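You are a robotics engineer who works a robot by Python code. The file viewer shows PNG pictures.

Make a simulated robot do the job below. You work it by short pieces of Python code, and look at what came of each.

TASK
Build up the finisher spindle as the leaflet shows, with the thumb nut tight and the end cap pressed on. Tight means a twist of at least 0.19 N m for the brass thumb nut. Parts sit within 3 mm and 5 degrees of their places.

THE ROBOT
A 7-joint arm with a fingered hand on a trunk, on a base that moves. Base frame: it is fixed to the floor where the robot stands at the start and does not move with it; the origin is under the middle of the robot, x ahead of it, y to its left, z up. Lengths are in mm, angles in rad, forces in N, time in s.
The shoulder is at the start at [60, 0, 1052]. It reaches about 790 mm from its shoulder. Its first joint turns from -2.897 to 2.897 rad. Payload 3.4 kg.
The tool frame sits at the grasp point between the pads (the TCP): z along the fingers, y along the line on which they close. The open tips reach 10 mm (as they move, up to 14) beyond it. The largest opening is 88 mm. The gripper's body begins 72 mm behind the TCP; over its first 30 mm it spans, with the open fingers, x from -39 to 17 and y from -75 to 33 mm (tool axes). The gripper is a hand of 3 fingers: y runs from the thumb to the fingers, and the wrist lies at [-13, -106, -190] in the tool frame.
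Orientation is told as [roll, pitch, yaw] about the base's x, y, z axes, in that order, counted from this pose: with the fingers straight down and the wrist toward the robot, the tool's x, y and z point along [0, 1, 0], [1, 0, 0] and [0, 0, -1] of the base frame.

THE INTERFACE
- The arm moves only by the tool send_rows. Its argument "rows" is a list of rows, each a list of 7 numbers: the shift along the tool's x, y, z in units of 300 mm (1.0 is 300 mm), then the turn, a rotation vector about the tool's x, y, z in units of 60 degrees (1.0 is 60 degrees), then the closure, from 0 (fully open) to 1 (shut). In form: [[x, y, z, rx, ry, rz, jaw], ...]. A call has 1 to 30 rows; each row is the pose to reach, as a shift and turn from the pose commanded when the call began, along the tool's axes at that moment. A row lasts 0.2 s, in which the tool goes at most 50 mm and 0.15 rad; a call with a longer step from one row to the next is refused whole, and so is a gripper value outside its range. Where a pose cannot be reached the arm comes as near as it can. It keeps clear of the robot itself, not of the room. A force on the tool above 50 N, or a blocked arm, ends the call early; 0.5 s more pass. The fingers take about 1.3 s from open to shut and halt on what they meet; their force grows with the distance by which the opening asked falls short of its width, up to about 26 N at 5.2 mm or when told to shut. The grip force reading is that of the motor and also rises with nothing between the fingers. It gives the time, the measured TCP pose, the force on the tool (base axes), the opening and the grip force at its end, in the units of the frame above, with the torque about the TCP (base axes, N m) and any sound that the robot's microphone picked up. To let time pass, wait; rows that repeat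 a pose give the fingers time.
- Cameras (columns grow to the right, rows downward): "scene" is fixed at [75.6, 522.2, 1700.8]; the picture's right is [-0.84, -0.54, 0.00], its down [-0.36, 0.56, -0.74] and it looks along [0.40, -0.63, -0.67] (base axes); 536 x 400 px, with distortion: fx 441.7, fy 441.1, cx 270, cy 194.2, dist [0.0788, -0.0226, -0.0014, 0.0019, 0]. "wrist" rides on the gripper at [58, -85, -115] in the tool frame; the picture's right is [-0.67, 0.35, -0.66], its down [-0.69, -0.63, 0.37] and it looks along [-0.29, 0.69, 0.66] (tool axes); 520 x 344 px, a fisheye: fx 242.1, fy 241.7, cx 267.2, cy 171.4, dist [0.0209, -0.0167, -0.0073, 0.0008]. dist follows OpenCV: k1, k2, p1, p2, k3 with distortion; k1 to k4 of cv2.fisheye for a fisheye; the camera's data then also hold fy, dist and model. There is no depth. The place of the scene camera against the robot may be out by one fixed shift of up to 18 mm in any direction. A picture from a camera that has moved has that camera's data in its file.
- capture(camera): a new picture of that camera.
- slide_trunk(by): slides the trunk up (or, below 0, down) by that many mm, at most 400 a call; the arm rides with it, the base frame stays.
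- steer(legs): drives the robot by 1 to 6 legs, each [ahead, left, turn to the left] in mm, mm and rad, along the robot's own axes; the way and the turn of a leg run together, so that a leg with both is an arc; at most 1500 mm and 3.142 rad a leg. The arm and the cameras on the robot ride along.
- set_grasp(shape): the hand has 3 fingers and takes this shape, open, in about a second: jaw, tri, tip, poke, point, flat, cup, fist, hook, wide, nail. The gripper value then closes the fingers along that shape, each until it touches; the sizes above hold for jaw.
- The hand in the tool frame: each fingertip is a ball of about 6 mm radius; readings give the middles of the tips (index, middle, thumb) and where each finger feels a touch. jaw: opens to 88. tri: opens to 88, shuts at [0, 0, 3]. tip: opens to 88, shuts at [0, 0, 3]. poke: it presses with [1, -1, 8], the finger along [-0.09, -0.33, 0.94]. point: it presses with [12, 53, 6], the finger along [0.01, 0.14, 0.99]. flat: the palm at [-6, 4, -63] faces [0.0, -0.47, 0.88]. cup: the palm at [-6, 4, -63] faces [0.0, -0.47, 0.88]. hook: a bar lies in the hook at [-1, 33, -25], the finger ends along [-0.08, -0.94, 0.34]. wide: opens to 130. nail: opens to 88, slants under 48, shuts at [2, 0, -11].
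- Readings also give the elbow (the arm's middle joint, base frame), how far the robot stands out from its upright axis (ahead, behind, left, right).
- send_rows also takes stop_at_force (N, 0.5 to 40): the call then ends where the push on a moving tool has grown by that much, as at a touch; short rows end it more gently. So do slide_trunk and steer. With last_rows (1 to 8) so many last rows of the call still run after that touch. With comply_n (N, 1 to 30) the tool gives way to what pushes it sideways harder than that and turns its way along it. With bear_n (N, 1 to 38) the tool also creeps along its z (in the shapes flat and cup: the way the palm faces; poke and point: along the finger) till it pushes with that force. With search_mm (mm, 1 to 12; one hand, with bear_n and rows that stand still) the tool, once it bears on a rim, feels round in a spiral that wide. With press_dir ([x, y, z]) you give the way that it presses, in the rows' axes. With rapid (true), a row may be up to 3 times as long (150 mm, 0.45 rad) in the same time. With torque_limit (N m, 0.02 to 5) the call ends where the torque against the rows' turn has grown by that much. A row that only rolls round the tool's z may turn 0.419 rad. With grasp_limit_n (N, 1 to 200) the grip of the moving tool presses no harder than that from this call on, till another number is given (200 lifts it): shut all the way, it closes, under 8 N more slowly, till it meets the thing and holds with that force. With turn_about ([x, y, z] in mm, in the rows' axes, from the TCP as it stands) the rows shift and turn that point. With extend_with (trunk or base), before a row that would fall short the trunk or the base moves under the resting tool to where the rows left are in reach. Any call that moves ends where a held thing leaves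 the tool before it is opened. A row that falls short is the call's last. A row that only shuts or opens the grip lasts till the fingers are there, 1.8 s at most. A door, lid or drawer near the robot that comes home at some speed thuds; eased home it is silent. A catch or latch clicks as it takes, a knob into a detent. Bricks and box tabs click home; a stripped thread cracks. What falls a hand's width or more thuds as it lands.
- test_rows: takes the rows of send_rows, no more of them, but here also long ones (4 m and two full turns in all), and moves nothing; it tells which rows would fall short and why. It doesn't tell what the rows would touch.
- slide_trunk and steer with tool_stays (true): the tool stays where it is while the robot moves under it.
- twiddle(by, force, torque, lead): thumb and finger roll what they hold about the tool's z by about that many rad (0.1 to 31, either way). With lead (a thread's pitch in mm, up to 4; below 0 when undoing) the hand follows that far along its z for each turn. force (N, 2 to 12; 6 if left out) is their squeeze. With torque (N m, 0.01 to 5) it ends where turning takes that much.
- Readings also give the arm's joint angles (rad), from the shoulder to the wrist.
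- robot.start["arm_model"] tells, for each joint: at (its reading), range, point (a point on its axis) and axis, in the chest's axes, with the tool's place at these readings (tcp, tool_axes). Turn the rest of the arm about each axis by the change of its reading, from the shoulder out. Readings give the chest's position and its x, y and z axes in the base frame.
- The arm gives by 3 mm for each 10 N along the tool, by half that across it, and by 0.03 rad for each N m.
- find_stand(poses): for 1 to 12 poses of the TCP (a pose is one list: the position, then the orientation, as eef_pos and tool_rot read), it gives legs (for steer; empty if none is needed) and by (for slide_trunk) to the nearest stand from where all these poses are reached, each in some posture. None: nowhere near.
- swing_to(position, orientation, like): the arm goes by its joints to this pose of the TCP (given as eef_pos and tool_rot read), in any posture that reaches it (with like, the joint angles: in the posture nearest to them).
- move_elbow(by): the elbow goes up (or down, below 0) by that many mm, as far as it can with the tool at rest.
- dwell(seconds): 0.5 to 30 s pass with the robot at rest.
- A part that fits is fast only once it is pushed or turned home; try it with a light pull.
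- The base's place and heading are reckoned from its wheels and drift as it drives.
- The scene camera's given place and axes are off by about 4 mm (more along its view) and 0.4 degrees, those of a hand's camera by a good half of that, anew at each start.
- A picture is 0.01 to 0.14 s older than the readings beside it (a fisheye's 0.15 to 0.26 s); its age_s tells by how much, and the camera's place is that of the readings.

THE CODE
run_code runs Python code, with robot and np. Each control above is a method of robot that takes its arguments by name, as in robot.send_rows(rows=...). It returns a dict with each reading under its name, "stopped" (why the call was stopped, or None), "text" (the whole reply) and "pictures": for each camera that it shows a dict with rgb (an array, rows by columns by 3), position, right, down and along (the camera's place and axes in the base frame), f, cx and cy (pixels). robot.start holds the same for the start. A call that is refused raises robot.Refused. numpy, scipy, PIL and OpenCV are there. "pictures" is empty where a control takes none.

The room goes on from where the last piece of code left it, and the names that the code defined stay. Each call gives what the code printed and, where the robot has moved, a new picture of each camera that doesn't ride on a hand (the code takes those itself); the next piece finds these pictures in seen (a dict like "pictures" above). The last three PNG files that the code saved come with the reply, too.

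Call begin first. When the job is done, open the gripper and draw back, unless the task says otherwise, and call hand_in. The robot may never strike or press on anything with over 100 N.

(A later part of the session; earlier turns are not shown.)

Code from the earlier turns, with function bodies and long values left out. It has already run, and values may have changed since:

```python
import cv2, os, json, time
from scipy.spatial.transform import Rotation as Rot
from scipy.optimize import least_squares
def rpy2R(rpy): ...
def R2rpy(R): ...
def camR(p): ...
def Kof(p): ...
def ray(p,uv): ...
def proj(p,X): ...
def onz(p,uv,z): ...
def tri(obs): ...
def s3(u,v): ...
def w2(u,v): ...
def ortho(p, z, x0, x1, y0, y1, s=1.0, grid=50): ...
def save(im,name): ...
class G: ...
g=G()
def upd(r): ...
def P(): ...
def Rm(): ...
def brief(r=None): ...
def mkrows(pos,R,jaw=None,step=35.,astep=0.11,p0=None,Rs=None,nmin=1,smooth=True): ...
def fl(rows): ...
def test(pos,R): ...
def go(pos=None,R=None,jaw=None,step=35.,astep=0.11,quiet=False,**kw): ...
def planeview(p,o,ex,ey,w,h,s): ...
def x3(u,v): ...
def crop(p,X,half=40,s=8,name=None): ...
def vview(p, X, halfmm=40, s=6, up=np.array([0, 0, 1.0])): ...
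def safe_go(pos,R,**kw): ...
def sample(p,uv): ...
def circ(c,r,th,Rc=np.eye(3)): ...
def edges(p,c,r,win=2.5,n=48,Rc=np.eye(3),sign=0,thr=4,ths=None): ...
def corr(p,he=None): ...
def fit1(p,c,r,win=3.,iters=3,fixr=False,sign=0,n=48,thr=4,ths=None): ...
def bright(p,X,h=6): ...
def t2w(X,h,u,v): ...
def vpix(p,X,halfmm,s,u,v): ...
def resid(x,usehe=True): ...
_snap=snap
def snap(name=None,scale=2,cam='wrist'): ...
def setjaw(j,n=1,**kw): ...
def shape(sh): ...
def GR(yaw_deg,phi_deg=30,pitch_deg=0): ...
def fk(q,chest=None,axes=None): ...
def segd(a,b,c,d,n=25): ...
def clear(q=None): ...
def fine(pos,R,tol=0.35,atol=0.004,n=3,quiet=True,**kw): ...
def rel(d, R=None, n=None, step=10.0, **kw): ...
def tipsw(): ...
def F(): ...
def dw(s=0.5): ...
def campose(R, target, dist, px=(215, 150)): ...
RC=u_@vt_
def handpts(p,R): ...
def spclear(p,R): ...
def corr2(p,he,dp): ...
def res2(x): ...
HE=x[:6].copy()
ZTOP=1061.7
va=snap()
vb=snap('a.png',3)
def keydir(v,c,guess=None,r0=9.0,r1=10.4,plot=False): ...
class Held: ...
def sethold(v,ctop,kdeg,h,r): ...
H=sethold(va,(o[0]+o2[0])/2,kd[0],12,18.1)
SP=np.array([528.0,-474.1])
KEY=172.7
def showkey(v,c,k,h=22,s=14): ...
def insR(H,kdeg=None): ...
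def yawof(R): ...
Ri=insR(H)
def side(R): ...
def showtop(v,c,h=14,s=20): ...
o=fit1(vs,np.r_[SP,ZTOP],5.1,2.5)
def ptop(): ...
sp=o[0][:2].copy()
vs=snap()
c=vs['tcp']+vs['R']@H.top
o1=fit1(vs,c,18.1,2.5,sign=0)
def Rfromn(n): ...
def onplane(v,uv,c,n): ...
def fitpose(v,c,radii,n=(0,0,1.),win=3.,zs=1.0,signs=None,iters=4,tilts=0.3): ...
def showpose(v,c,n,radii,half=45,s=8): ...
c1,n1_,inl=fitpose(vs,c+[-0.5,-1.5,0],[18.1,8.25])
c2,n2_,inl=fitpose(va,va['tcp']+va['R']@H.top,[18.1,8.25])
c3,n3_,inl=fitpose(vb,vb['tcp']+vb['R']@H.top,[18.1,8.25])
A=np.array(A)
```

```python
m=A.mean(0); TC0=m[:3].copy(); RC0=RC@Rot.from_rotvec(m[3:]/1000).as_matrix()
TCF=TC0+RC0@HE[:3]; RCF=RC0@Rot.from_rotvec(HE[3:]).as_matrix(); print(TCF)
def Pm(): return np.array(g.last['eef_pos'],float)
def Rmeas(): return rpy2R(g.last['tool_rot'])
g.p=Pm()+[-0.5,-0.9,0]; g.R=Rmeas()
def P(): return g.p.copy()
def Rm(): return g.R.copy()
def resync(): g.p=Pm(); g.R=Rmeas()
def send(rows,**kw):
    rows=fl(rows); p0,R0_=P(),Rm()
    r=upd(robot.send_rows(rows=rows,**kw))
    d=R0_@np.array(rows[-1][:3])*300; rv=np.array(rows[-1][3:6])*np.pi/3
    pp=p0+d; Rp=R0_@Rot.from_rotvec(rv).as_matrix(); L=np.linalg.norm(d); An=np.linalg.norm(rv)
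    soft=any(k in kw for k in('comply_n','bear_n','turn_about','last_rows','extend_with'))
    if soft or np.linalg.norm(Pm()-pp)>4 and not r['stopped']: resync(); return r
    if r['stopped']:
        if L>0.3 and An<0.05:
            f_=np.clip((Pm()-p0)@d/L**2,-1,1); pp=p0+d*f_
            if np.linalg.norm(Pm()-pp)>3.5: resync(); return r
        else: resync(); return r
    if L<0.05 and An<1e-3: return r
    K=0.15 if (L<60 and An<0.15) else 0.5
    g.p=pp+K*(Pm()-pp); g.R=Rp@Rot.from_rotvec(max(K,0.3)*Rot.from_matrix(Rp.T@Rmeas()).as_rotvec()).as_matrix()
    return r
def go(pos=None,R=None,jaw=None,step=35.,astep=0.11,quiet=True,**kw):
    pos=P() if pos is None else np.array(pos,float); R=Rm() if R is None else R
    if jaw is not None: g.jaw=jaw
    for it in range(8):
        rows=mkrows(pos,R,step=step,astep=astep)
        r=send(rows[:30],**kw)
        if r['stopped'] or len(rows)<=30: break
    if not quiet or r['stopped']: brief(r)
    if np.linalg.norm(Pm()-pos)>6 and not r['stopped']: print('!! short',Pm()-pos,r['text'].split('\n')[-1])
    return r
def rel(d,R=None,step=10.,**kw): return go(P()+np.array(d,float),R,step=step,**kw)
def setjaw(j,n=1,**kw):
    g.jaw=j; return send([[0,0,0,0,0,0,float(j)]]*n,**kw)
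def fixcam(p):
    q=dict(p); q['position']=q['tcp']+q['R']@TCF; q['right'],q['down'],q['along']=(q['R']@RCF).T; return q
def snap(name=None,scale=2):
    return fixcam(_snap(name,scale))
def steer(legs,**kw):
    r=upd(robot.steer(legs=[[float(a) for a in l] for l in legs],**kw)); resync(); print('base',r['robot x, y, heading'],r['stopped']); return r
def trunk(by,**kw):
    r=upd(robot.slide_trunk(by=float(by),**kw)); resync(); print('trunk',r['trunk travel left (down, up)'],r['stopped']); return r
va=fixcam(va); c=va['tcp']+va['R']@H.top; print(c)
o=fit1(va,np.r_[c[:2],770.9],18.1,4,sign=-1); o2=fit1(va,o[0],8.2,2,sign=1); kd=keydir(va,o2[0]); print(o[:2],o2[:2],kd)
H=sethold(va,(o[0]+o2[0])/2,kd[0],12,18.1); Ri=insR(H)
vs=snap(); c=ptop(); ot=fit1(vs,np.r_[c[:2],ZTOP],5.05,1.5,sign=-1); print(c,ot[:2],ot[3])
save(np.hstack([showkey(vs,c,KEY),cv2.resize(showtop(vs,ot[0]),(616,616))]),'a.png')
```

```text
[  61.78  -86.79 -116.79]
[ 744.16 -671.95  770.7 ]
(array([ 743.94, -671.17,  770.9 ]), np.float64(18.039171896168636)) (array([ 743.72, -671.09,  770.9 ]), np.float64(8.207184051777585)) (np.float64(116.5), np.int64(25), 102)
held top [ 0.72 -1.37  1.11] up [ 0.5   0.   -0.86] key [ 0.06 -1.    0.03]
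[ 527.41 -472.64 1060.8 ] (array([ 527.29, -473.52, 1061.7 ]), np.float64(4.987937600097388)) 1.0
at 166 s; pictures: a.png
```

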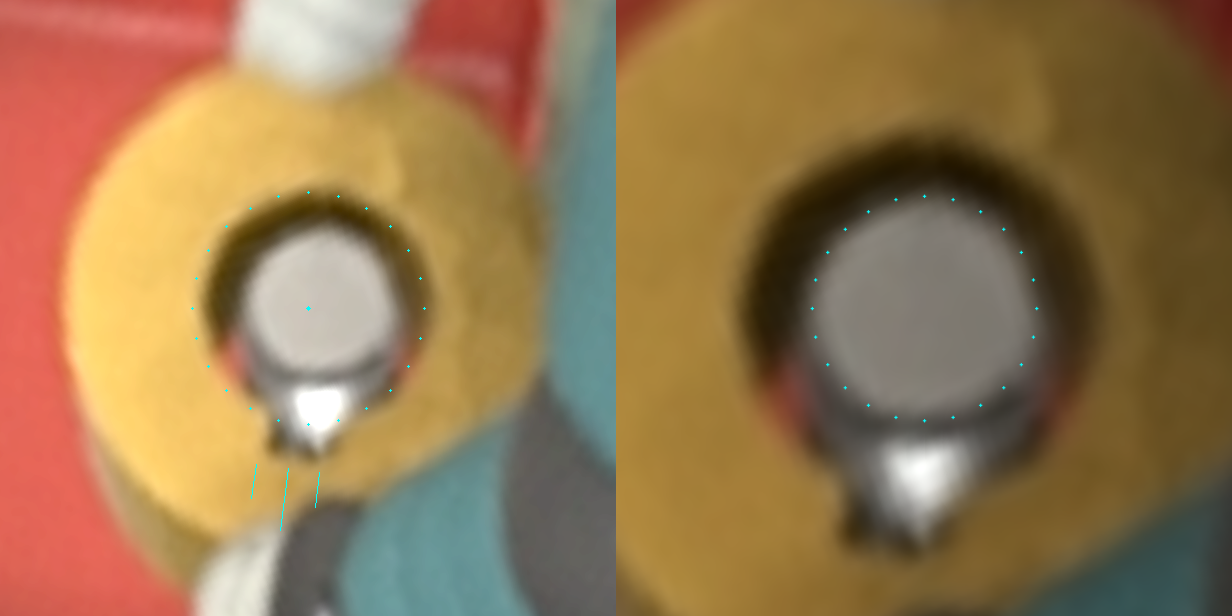

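```python
r=rel([0,0,-18],step=4,stop_at_force=3); 
r=rel([0,0,-20],step=1.5,stop_at_force=3); dw(); brief(); print(ptop(),g.last['fingertips'],g.last['touch'])
vs=snap(); c=ptop()
save(np.hstack([showkey(vs,c,KEY),cv2.resize(crop(vs,c,60,6),(616,616))]),'a.png')
```

```text
t 171.4 pos [529.3, -474.2, 1023.3] rot [0.531, -0.005, -0.063] F [-0.5, -0.6, -0.5] T [0.01, -0.02, 0.01] w 29.5 gf 12.1 stop None
[ 527.54 -472.7  1022.79] [[0.3, 18.8, 3.0], [-8.0, -2.2, -49.4], [-0.4, -22.5, 1.8]] [[0.2, 15.5, 2.9], None, [0.6, -18.9, 1.1]]
at 171 s; pictures: scene, a.png
```

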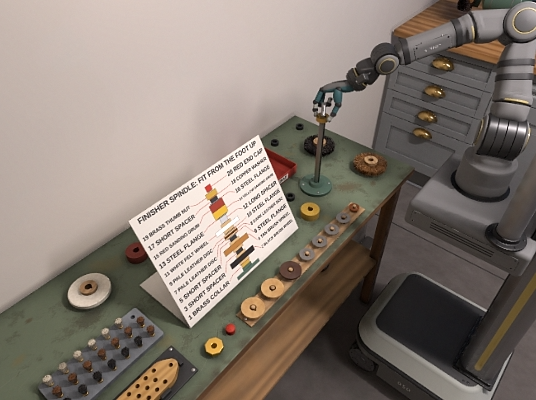

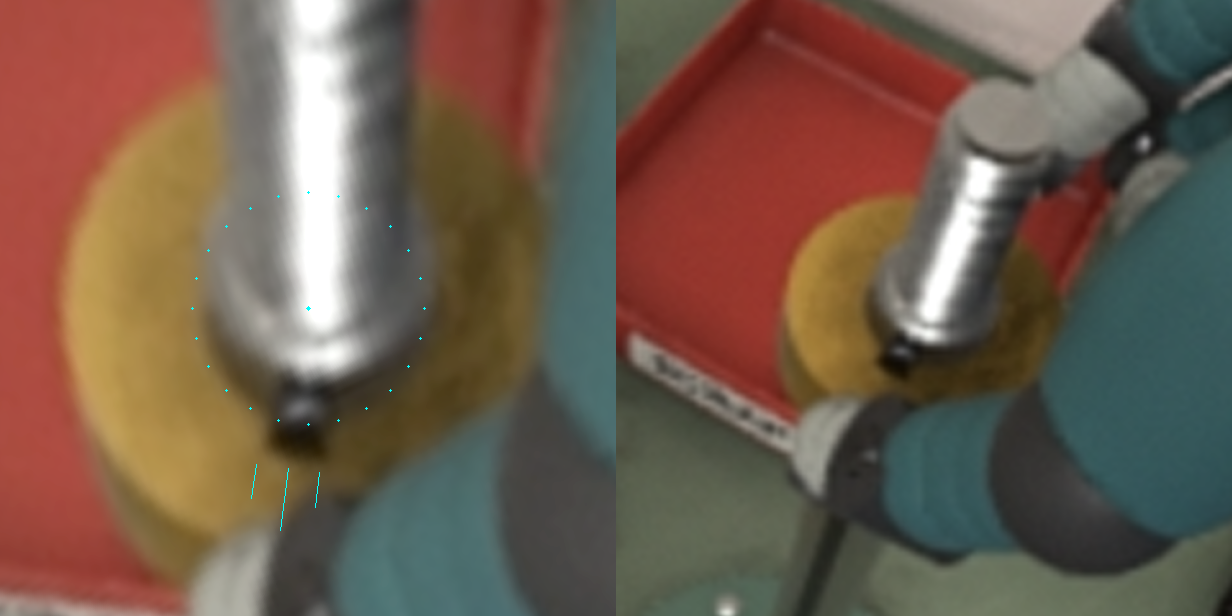

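```python
def meanF(s=0.6): dw(s); return F()
def slide(zend,F0,chunk=30,fs=4.0,verbose=True):
    while True:
        left=ptop()[2]-zend
        if left<0.5: return 'end'
        near=left<=16
        dz=min(chunk,left-14) if not near else left
        r=rel([0,0,-dz],step=1.5 if near else 5,stop_at_force=fs); f=meanF()-F0
        if verbose: print(' z %.1f'%ptop()[2],'F',f,'w',g.last['width'],'stop' if r['stopped'] else '')
        if r['stopped']: return 'stop'
        if np.linalg.norm(f[:2])>1.2: rel(np.r_[np.clip(f[:2]*0.25,-0.7,0.7),0])
F0=np.array([0,0,-0.9])
print(slide(900,F0)); print(clear()); vs=snap('a.png')
```

```text
z 993.0 F [-0.2  0.   0.2] w 29.5 
 z 963.2 F [-1.6  0.  -0.1] w 29.5 
 z 933.3 F [-0.4 -0.4  0.1] w 29.8 
 z 914.0 F [-1.2  0.5  0.1] w 29.9 
 z 900.2 F [-0.1  0.5 -0.1] w 29.9 
end
{'fore': 147, 'wr': 98, 'elbow': array([ 211., -659., 1276.]), 'wrist': array([ 418., -573., 1059.])}
at 185 s; pictures: scene, a.png
```

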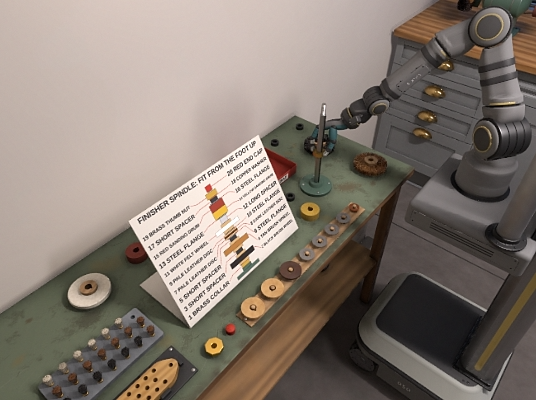

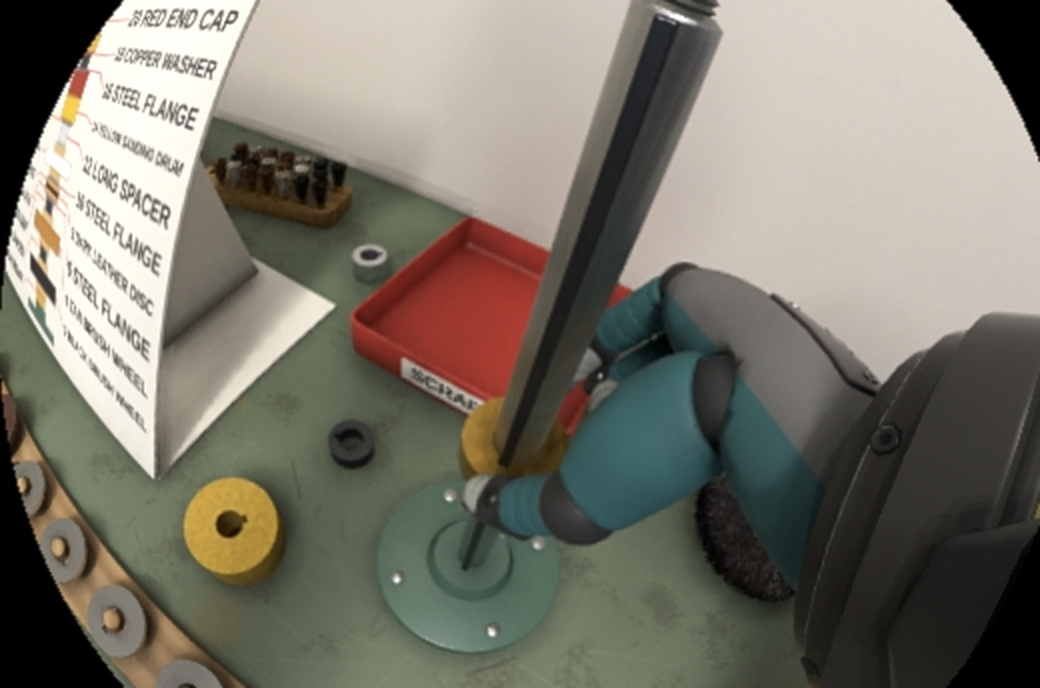

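```python
print(slide(786,F0)); brief(); print(ptop(),clear(),g.last['touch']); vs=snap('a.png')
```

```text
z 870.2 F [-0.6  0.   0.2] w 29.9 
 z 840.2 F [0.  0.6 0.9] w 29.9 
 z 810.2 F [-0.6 -0.8 -0.6] w 29.9 
 z 800.3 F [-1.9  1.4  0.9] w 29.8 
t 195.6 pos [529.3, -474.3, 792.2] rot [0.531, -0.008, -0.063] F [-1.1, 0.1, 1.9] T [0.0, 0.01, -0.02] w 29.9 gf 12.1 stop stopped in row 8: the force on the tool changed by as much as was asked; the commanded pose now lies on the row's line, as far along as the tool got
 z 791.6 F [-0.8 -0.8  3. ] w 29.8 stop
stop
t 196.2 pos [529.2, -474.1, 792.3] rot [0.531, -0.008, -0.063] F [-0.8, -0.8, 2.1] T [0.01, -0.04, -0.01] w 29.8 gf 11.8 stop None
[ 527.74 -472.45  791.6 ] {'fore': 148, 'wr': 98, 'elbow': array([ 285., -633., 1227.]), 'wrist': array([ 418., -572.,  951.])} [[-0.6, 16.2, 3.1], None, [0.2, -19.3, 1.9]]
at 196 s; pictures: scene, a.png
```

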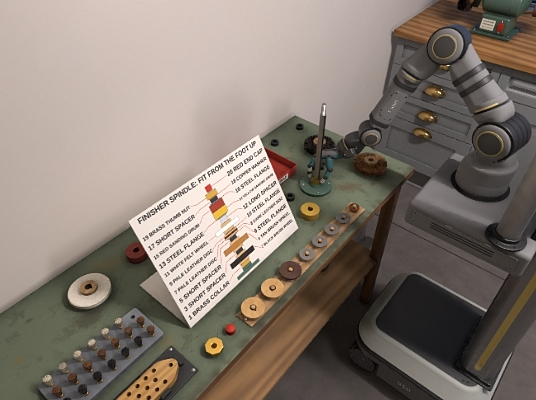

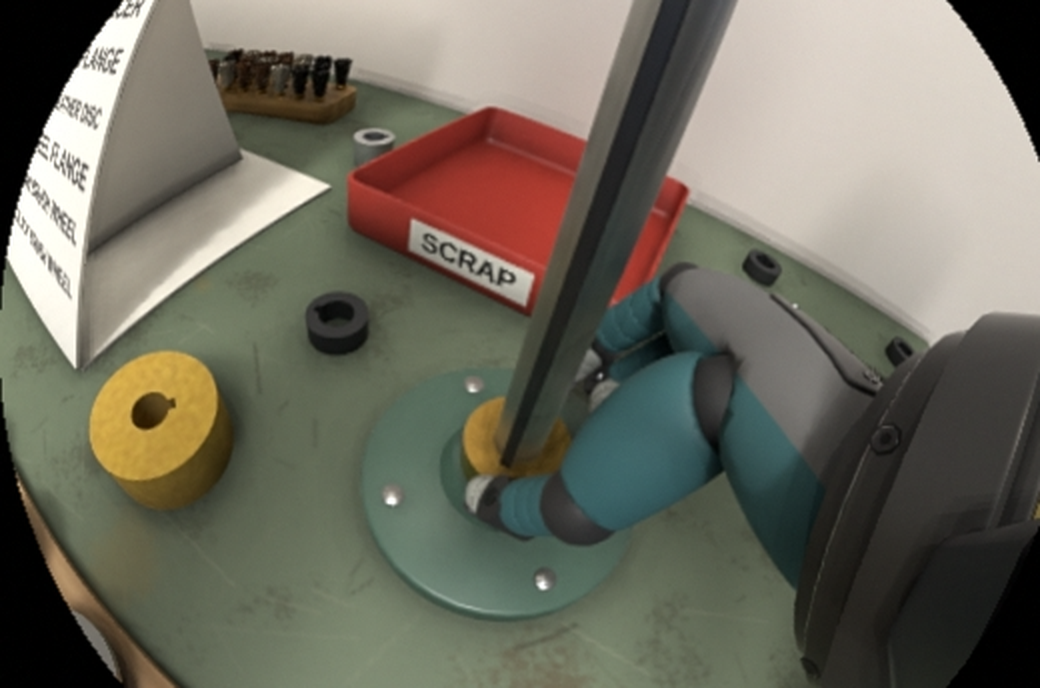

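```python
g.stack=[('collar',791.6)]
setjaw(0.38,2); print(g.last['width'],g.last.get('touch'))
rel(-Rm()[:,2]*25,step=8,stop_at_force=5); rel(-side(Rm())*70+[0,0,40],step=20)
v=snap('a.png')
go([600,-680,900],GR(15,35)); print(clear())
shape('wide')
for j in (0,0.1,0.2,0.0):
    r=setjaw(j,3); print(j,r['width'],r['fingertips'])
go(np.array([614,-656,850])-side(Rm())*30); dw(); v=snap('b.png')
o=fit1(v,[614,-656,794.8],22.3,4,sign=-1); o2=fit1(v,o[0],8.2,2,sign=1); kd=keydir(v,o2[0]); print(o[:2],o2[:2],kd)
save(showkey(v,o2[0],kd[0],70,6),'c.png')
```

```text
54.3 None
{'fore': 327, 'wr': 307, 'elbow': array([ 270., -720., 1193.]), 'wrist': array([ 529., -821., 1050.])}
0 130.0 [[4.8, 69.6, -12.0], [-9.8, 70.1, -11.6], [0.2, -71.0, -12.9]]
0.1 119.3 [[5.7, 63.4, -7.3], [-9.8, 64.1, -6.2], [-0.3, -63.9, -7.1]]
0.2 99.2 [[5.1, 58.0, -2.2], [-8.4, 57.6, -0.7], [-0.1, -59.3, -2.5]]
0.0 129.6 [[5.3, 70.5, -12.3], [-10.1, 71.0, -10.8], [1.0, -70.6, -12.8]]
(array([ 613.89, -656.64,  794.8 ]), np.float64(22.102309953553153)) (array([ 613.92, -656.7 ,  794.8 ]), np.float64(8.078993012359183)) (np.float64(-135.5), np.int64(25), 160)
at 211 s; pictures: scene, a.png, b.png, c.png
```

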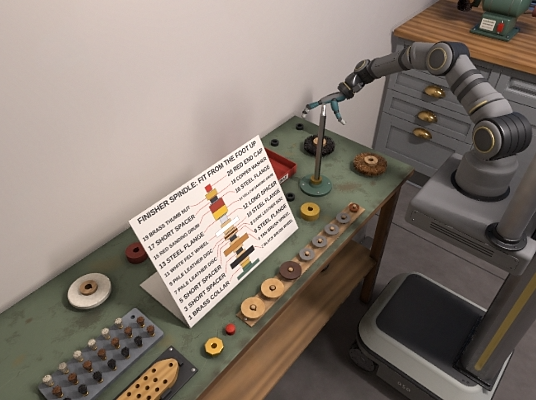

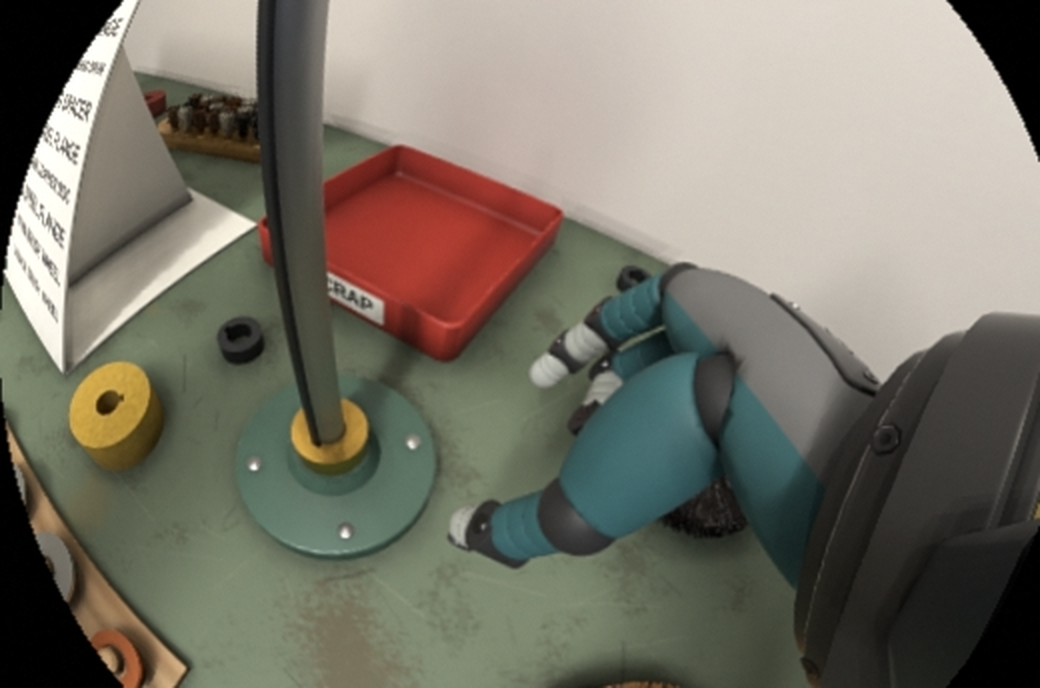

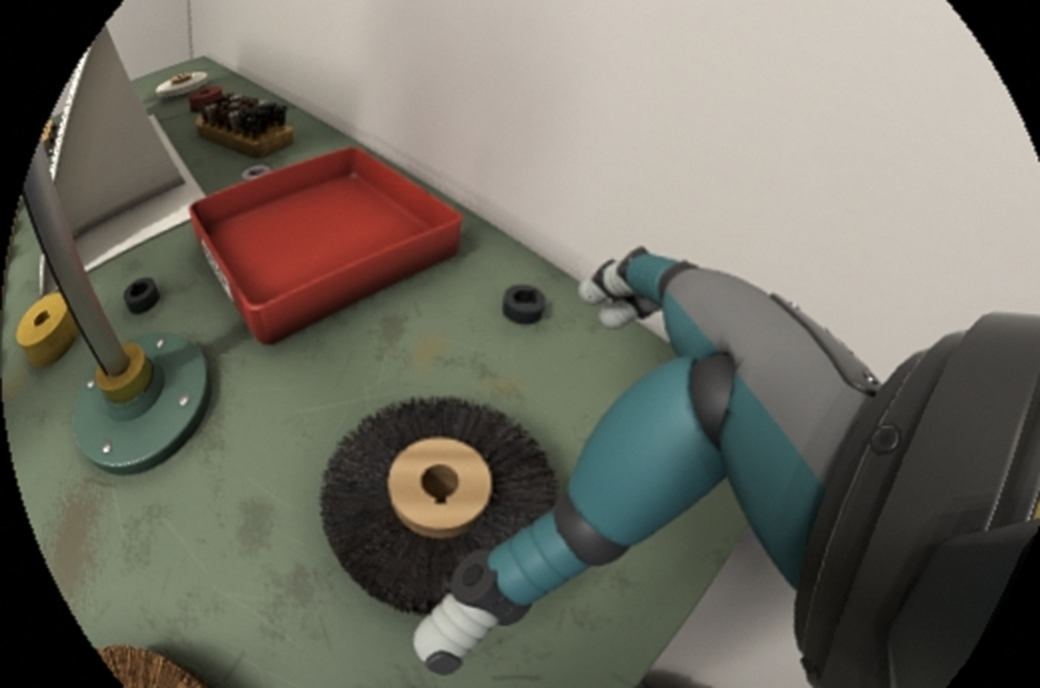

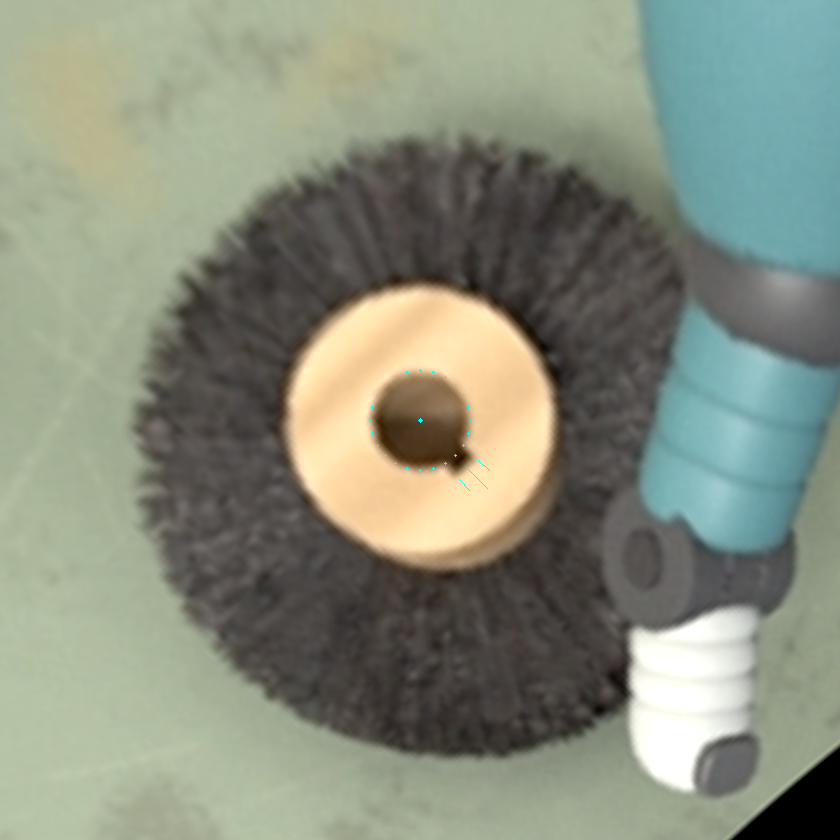

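```python
Rg=GR(15,33); Cw=np.r_[o2[0][:2],777.8]; PW=np.array([-1,0,-1.5])
go(Cw+[0,0,35]-Rg@PW,Rg,step=20); dw()
v=snap(); o=fit1(v,[614,-656,794.8],22.3,3,sign=-1); o2=fit1(v,o[0],8.2,2,sign=1); print(o[:2],o2[:2]); Cw[:2]=o2[0][:2]
r=go(Cw-Rg@PW,Rg,step=4,stop_at_force=3); dw(); brief()
v=snap(); o=fit1(v,[614,-656,794.8],22.3,3,sign=-1); o2=fit1(v,o[0],8.2,2,sign=1); print(o[:2],o2[:2],keydir(v,o2[0]))
r=setjaw(1.0,2,grasp_limit_n=14); r=dw(); brief(); print(r['fingertips'],r.get('touch'))
va=snap('a.png')
def measure_held(v,c,r,h,guess=None,sgn=(-1,1)):
    o=fit1(v,c,r,4,sign=sgn[0]); o2=fit1(v,o[0],8.2,2,sign=sgn[1]); kd=keydir(v,o2[0],guess); print('rim',o[0],round(o[1],2),round(o[3],2),'bore',o2[0],round(o2[1],2),round(o2[3],2),'key',kd)
    return sethold(v,(o[0]+o2[0])/2,kd[0],h,r),showkey(v,o2[0],kd[0],r+4,600/(2*r+8))
H,im=measure_held(va,o2[0],22.2,36); save(im,'b.png')
```

```text
(array([ 612.86, -655.87,  794.8 ]), np.float64(21.962528862469245)) (array([ 612.77, -656.14,  794.8 ]), np.float64(8.161951987081865))
t 215.1 pos [612.0, -654.6, 778.4] rot [0.579, 0.001, 0.262] F [0.2, -0.5, -0.3] T [0.04, -0.01, 0.01] w 129.6 gf 0.1 stop None
(array([ 612.72, -656.37,  794.8 ]), np.float64(22.023334036357987)) (array([ 612.71, -656.42,  794.8 ]), np.float64(8.175728569442372)) (np.float64(-136.0), np.int64(26), 117)
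t 217.6 pos [612.9, -654.2, 778.8] rot [0.579, -0.001, 0.262] F [0.0, -0.1, 2.6] T [0.05, -0.05, -0.01] w 104.6 gf 13.9 stop None
[[4.4, 56.7, -2.5], [-9.8, 55.7, 0.0], [0.1, -59.0, -3.9]] [[5.0, 52.7, -6.1], [-8.8, 51.9, 0.0], [0.2, -54.4, -10.6]]
rim [ 611.47 -655.9   794.8 ] 21.86 0.81 bore [ 611.42 -656.05  794.8 ] 8.1 0.94 key (np.float64(-136.0), np.int64(26), 112)
held top [  8.59  -1.19 -15.29] up [ 0.55 -0.   -0.84] key [-0.41 -0.87 -0.26]
at 218 s; pictures: scene, a.png, b.png
```

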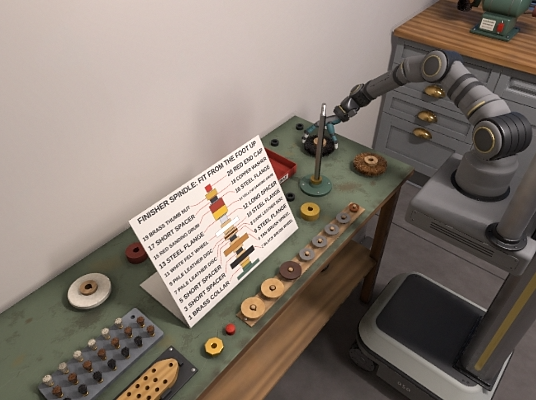

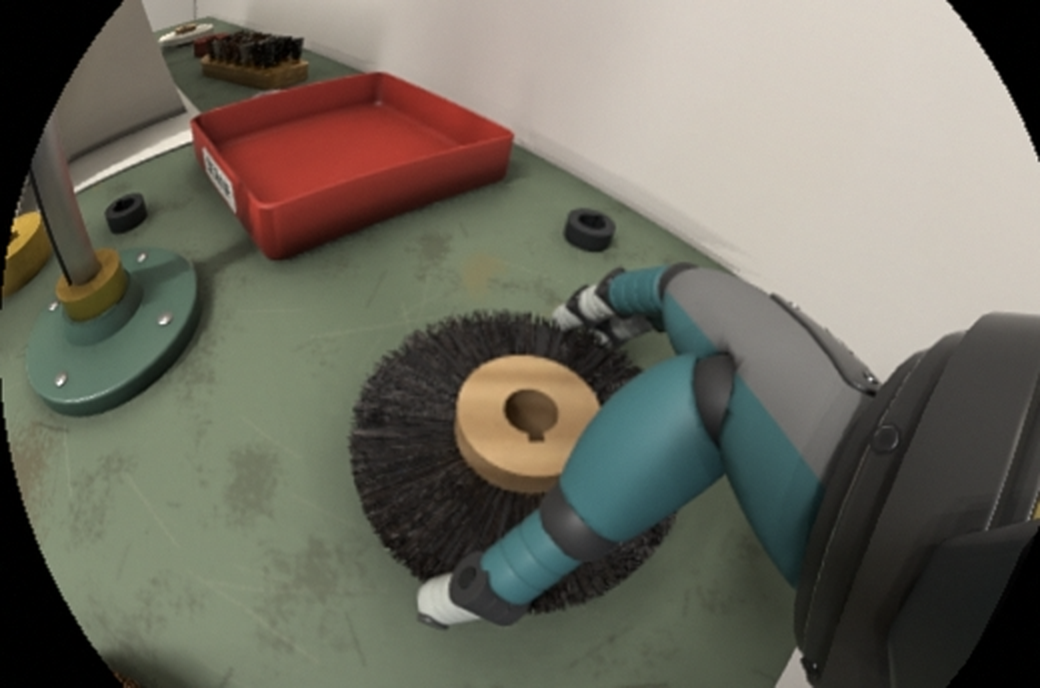

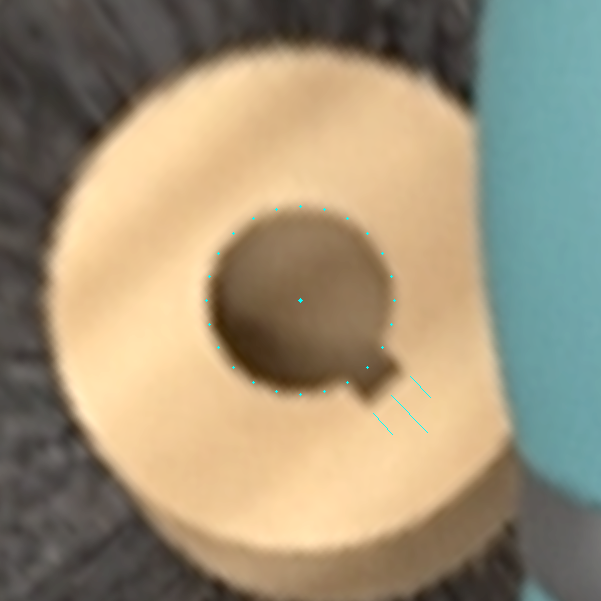

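```python
def check_held(name='a.png',signs=None):
    v=snap(); c0=ptop(); n0=Rm()@H.up
    c,n,inl=fitpose(v,c0,[H.r,8.2],n0,signs=signs)
    print('shift',c-c0,'tilt deg',np.degrees(np.arcsin(n[:2])),'was',np.degrees(np.arcsin(n0[:2])),'inl',round(inl,2))
    if name: save(np.hstack([showpose(v,c,n,[H.r,8.2],60,6),cv2.resize(v['rgb'],(1088,720))]),name)
    return v,c,n
H.r=21.9
rel([0,0,20],step=5); r=dw(); brief(); print(r['fingertips'],r.get('touch'))
v,c,n=check_held()
```

```text
t 219.7 pos [612.8, -654.2, 798.3] rot [0.579, 0.001, 0.262] F [-0.9, -0.5, -0.7] T [0.01, 0.01, -0.01] w 103.6 gf 13.7 stop None
[[4.8, 57.1, -2.2], [-9.5, 55.6, -0.3], [0.1, -59.0, -3.2]] [[5.8, 52.4, -5.5], [-9.2, 52.8, 0.4], [1.4, -54.2, -9.0]]
shift [ 0.79  0.05 -0.24] tilt deg [ 0.68 -0.23] was [ 0.02 -0.03] inl 0.87
at 220 s; pictures: scene, a.png
```

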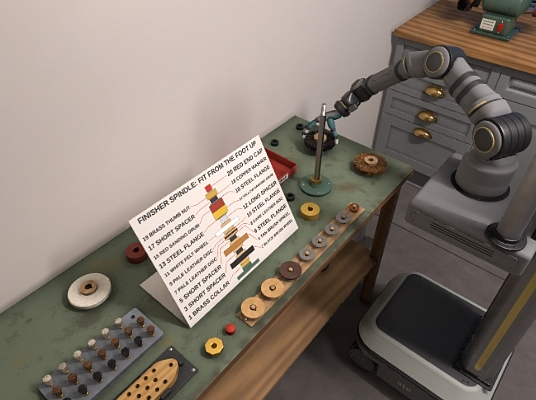

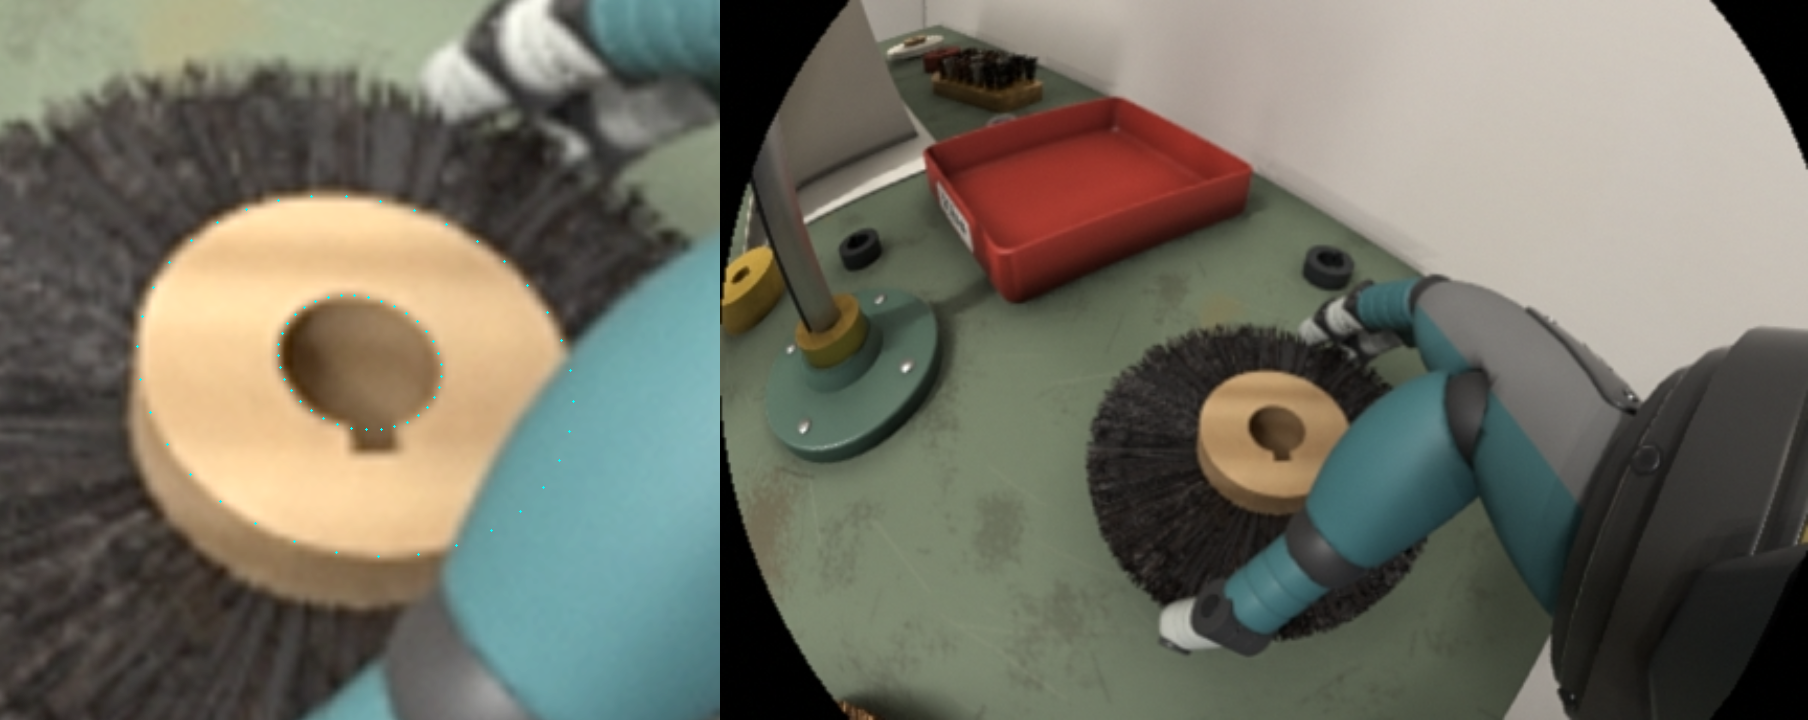

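```python
def update_held(v,c,n,usen=True):
    H.top=v['R'].T@(c-v['tcp'])
    if usen: H.up=v['R'].T@n
def pbot(): return P()+Rm()@(H.top-H.h*H.up)
def find_top(v,guess=None):
    c=np.r_[SP if guess is None else guess,ZTOP]; o=fit1(v,c,5.05,2.5,fixr=True); o=fit1(v,o[0],5.05,1.2,fixr=True)
    print('spindle',o[0],round(o[3],2)); return o[0][:2]
update_held(v,c,n); Ri=insR(H); print(yawof(Ri))
for z in (1110,1000,900,820): print(test(np.r_[SP,z],Ri)[:21],end=' | ')
go([600,-660,1000]); go([560,-620,1110],Ri); 
go(np.r_[SP,ZTOP+H.h+8]-side(Ri)*75-Ri@H.top,Ri,step=20); dw(); brief()
v,c,n=check_held('a.png'); sp=find_top(v); save(showtop(v,np.r_[sp,ZTOP]),'b.png')
```

```text
-36.29657786925339
every row is in reach | every row is in reach | every row is in reach | every row is in reach | t 226.1 pos [483.2, -534.9, 1087.7] rot [0.574, -0.013, -0.635] F [-0.4, -0.3, 0.0] T [0.01, 0.0, 0.0] w 101.5 gf 13.5 stop None
shift [-0.45  1.78 -1.74] tilt deg [1.6  1.85] was [-0.13 -0.03] inl 0.9
spindle [ 529.06 -473.5  1061.7 ] 0.85
at 226 s; pictures: scene, a.png, b.png
```

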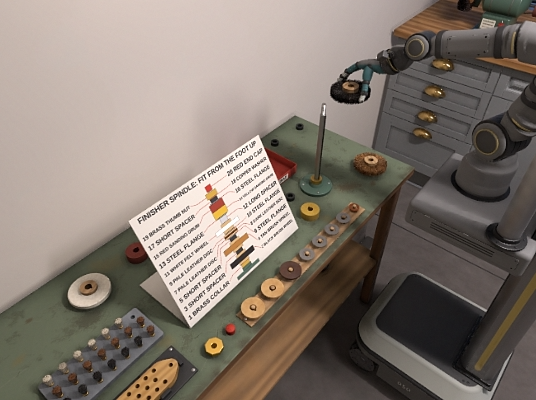

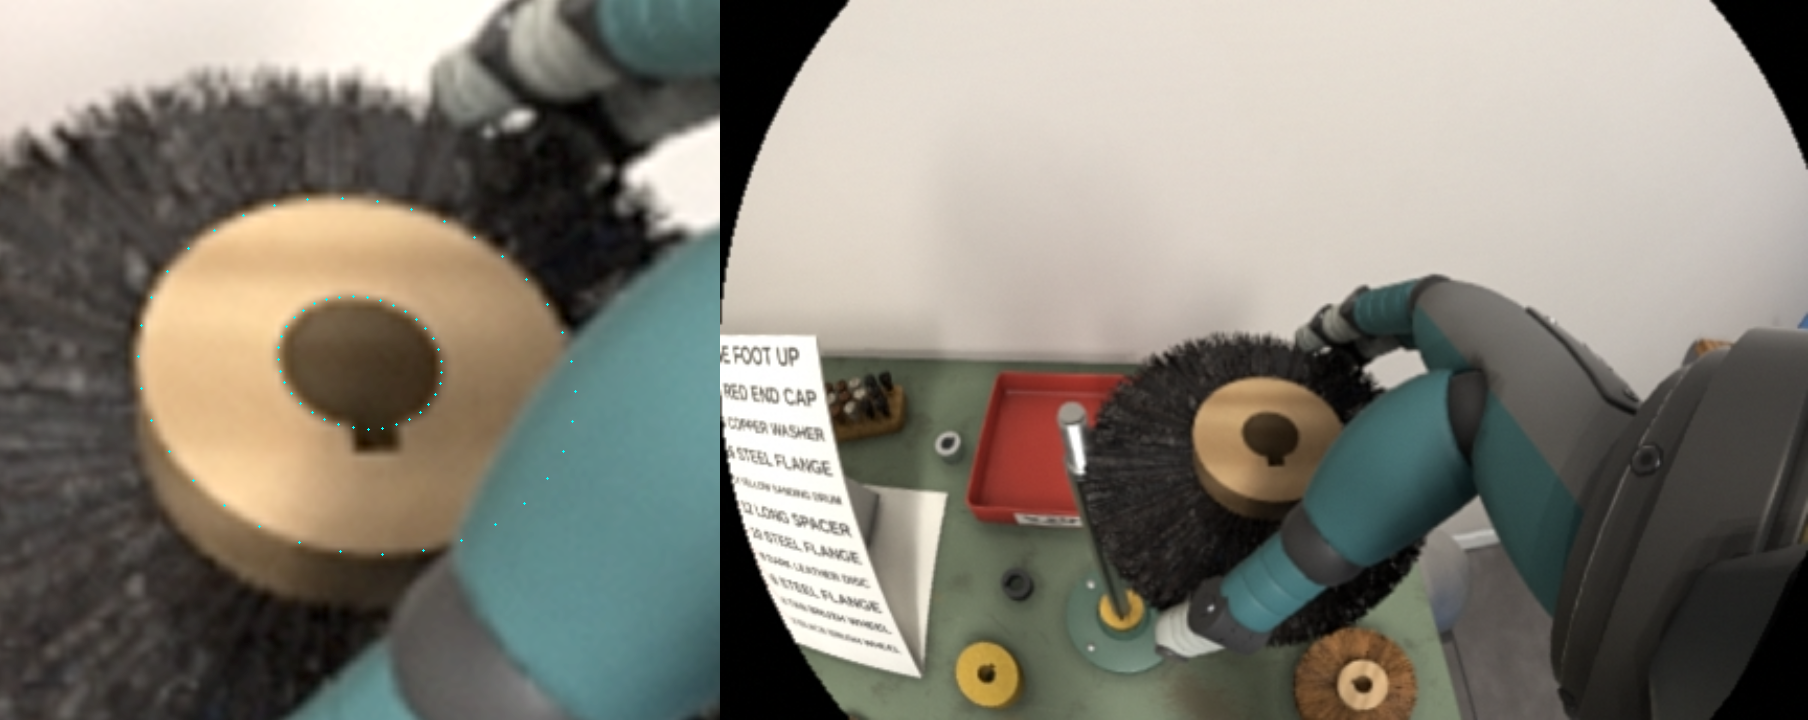

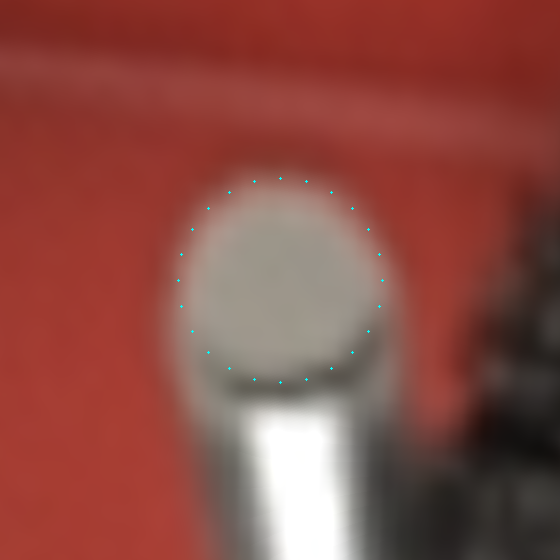

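```python
update_held(v,c,n); Ri=insR(H)
go(np.r_[sp,ZTOP+H.h+6]-Ri@H.top,Ri,step=20); dw()
v,c,n=check_held(None); update_held(v,c,n); Ri=insR(H)
go(np.r_[sp,ZTOP+H.h+3]-Ri@H.top,Ri,step=20)
r=go(np.r_[sp,ZTOP+H.h-26]-Ri@H.top,Ri,step=2.5,stop_at_force=3); dw(); brief(); print(ptop(),pbot(),g.last['fingertips'],g.last['touch'])
v,c,n=check_held('a.png')
```

```text
shift [-0.05 -0.29 -0.62] tilt deg [0.04 0.  ] was [ 0.04 -0.18] inl 0.89
t 232.3 pos [532.1, -474.5, 1056.7] rot [0.618, -0.012, -0.636] F [0.8, 0.0, -0.7] T [0.0, -0.01, -0.01] w 101.0 gf 14.2 stop None
[ 529.2  -473.61 1071.71] [ 529.23 -473.57 1035.71] [[5.2, 55.8, -1.4], [-10.0, 54.9, 0.8], [-0.3, -59.7, -3.9]] [[3.4, 51.1, -3.6], [-8.6, 50.9, 0.7], [-0.2, -55.4, -9.0]]
shift [0.2  0.21 0.35] tilt deg [ 0.2  -0.14] was [-0.05 -0.06] inl 0.89
at 232 s; pictures: scene, a.png
```

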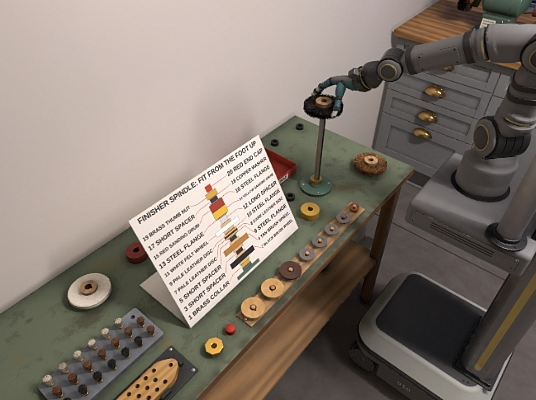

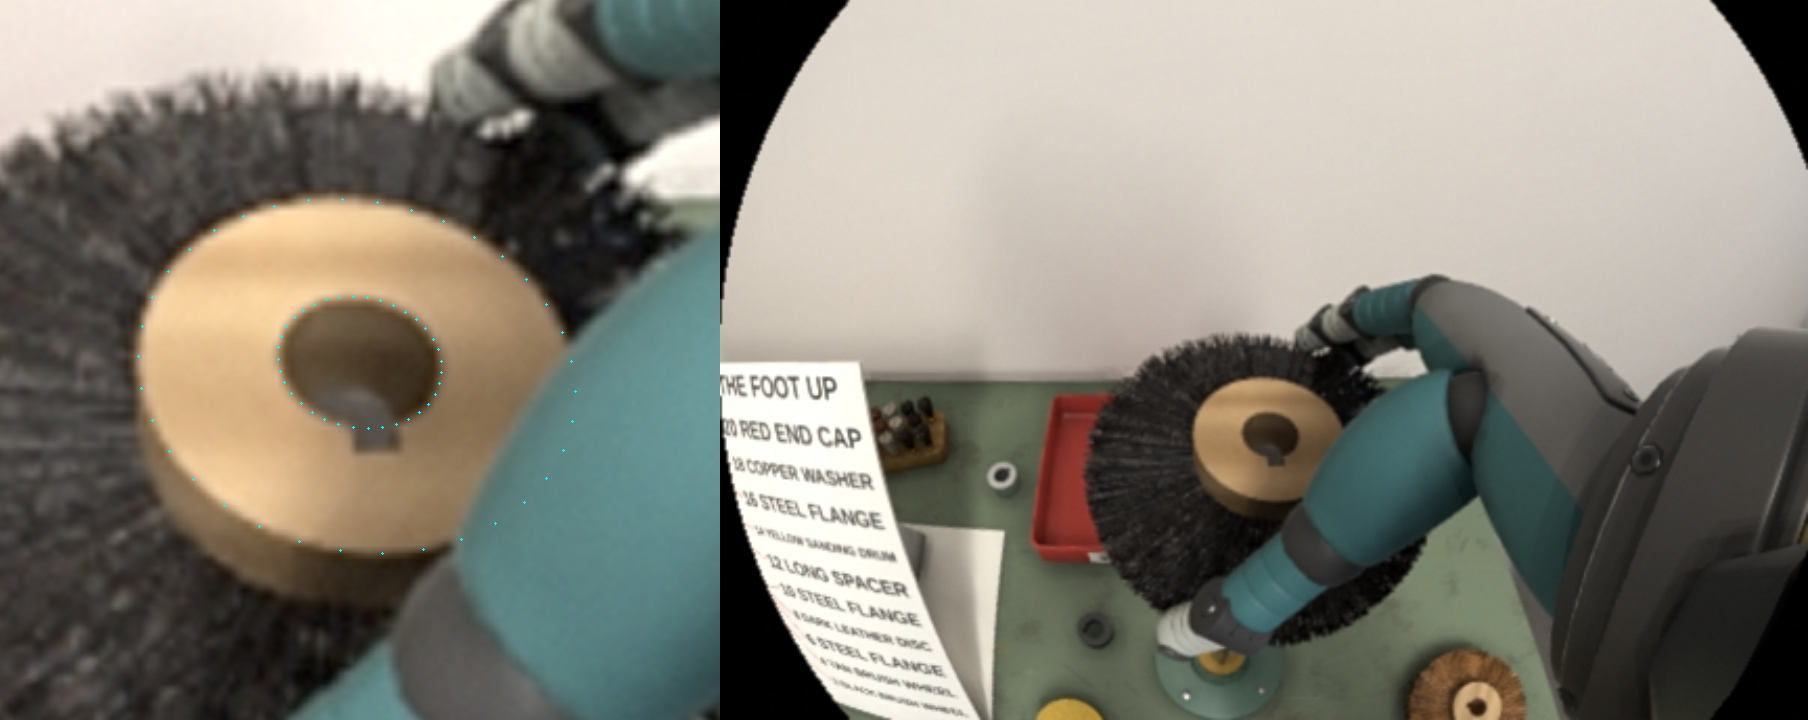

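```python
update_held(v,c,n); print(keydir(v,c,KEY))
r=rel([0,0,-22],step=1.5,stop_at_force=3); dw(); brief(); print(ptop(),pbot(),g.last['touch'])
v=snap(); c=ptop()
save(np.hstack([showkey(v,c,KEY),cv2.resize(crop(v,c,60,6),(616,616))]),'a.png')
```

```text
(np.float64(175.0), np.int64(26), 42)
t 234.3 pos [530.4, -473.8, 1050.3] rot [0.618, -0.012, -0.636] F [-1.6, 1.5, 1.5] T [-0.01, 0.05, 0.01] w 102.1 gf 14.0 stop stopped in row 7: the force on the tool changed by as much as was asked; the commanded pose now lies on the row's line, as far along as the tool got
t 234.8 pos [530.5, -473.9, 1050.3] rot [0.618, -0.012, -0.636] F [-1.1, 0.4, 0.5] T [0.04, 0.04, 0.01] w 102.2 gf 14.2 stop None
[ 529.26 -473.38 1065.53] [ 529.13 -473.29 1029.53] [[5.1, 53.7, -3.4], [-8.1, 51.9, 1.4], [1.5, -54.5, -8.7]]
at 235 s; pictures: scene, a.png
```

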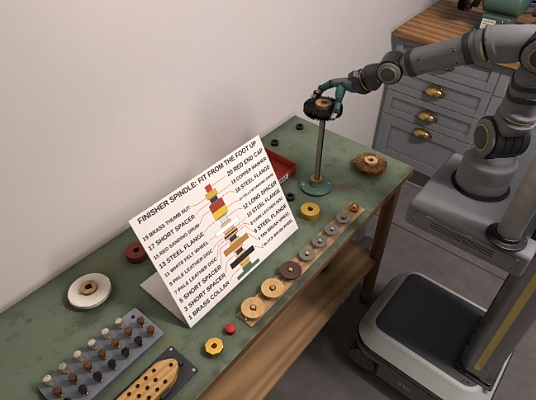

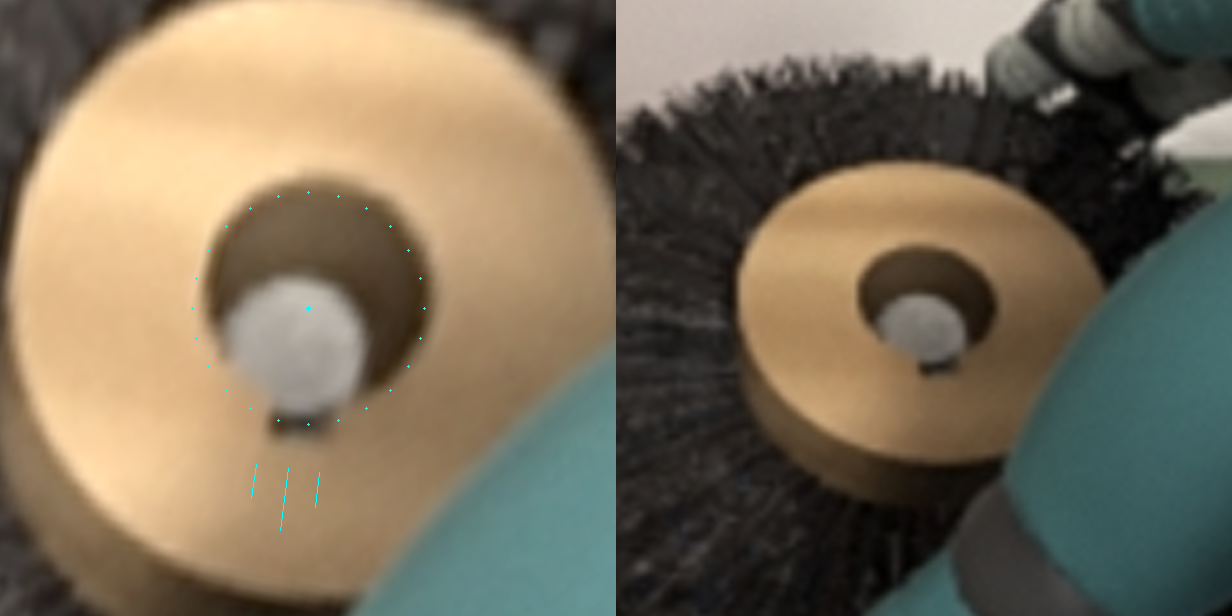

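```python
v,c,n=check_held(None); o=fit1(v,np.r_[sp,ZTOP],5.05,2.5,fixr=True,sign=-1); o=fit1(v,o[0],5.05,1.2,fixr=True,sign=-1); print('top',o[0],o[3],'wheel top',c,'bottom',c-n*H.h, keydir(v,c,KEY))
rel([0,0,2.5]); dw(); brief()
v,c,n=check_held(None); o=fit1(v,np.r_[sp,ZTOP],5.05,2.5,fixr=True,sign=-1); o=fit1(v,o[0],5.05,1.2,fixr=True,sign=-1); print('top',o[0],o[3],'wheel top',c,'bottom',c-n*H.h, keydir(v,c,KEY))
save(np.hstack([showkey(v,c,KEY),cv2.resize(showtop(v,o[0]),(616,616))]),'a.png')
```

```text
shift [ 0.98 -0.53  0.34] tilt deg [-0.01 -0.16] was [ 0.22 -0.14] inl 0.89
top [ 529.12 -473.7  1061.7 ] 0.875 wheel top [ 530.25 -473.91 1065.86] bottom [ 530.26 -473.81 1029.87] (np.float64(173.0), np.int64(24), 44)
t 236.1 pos [531.9, -474.6, 1052.3] rot [0.618, -0.012, -0.636] F [-0.7, -0.3, -1.5] T [-0.01, 0.01, 0.01] w 102.2 gf 14.1 stop None
shift [ 0.6  -0.89 -0.12] tilt deg [-1.6  -1.11] was [ 0.23 -0.14] inl 0.87
top [ 528.3  -473.79 1061.7 ] 0.6041666666666666 wheel top [ 529.97 -474.36 1067.82] bottom [ 530.98 -473.66 1031.84] (np.float64(176.0), np.int64(24), 27)
at 236 s; pictures: scene, a.png
```

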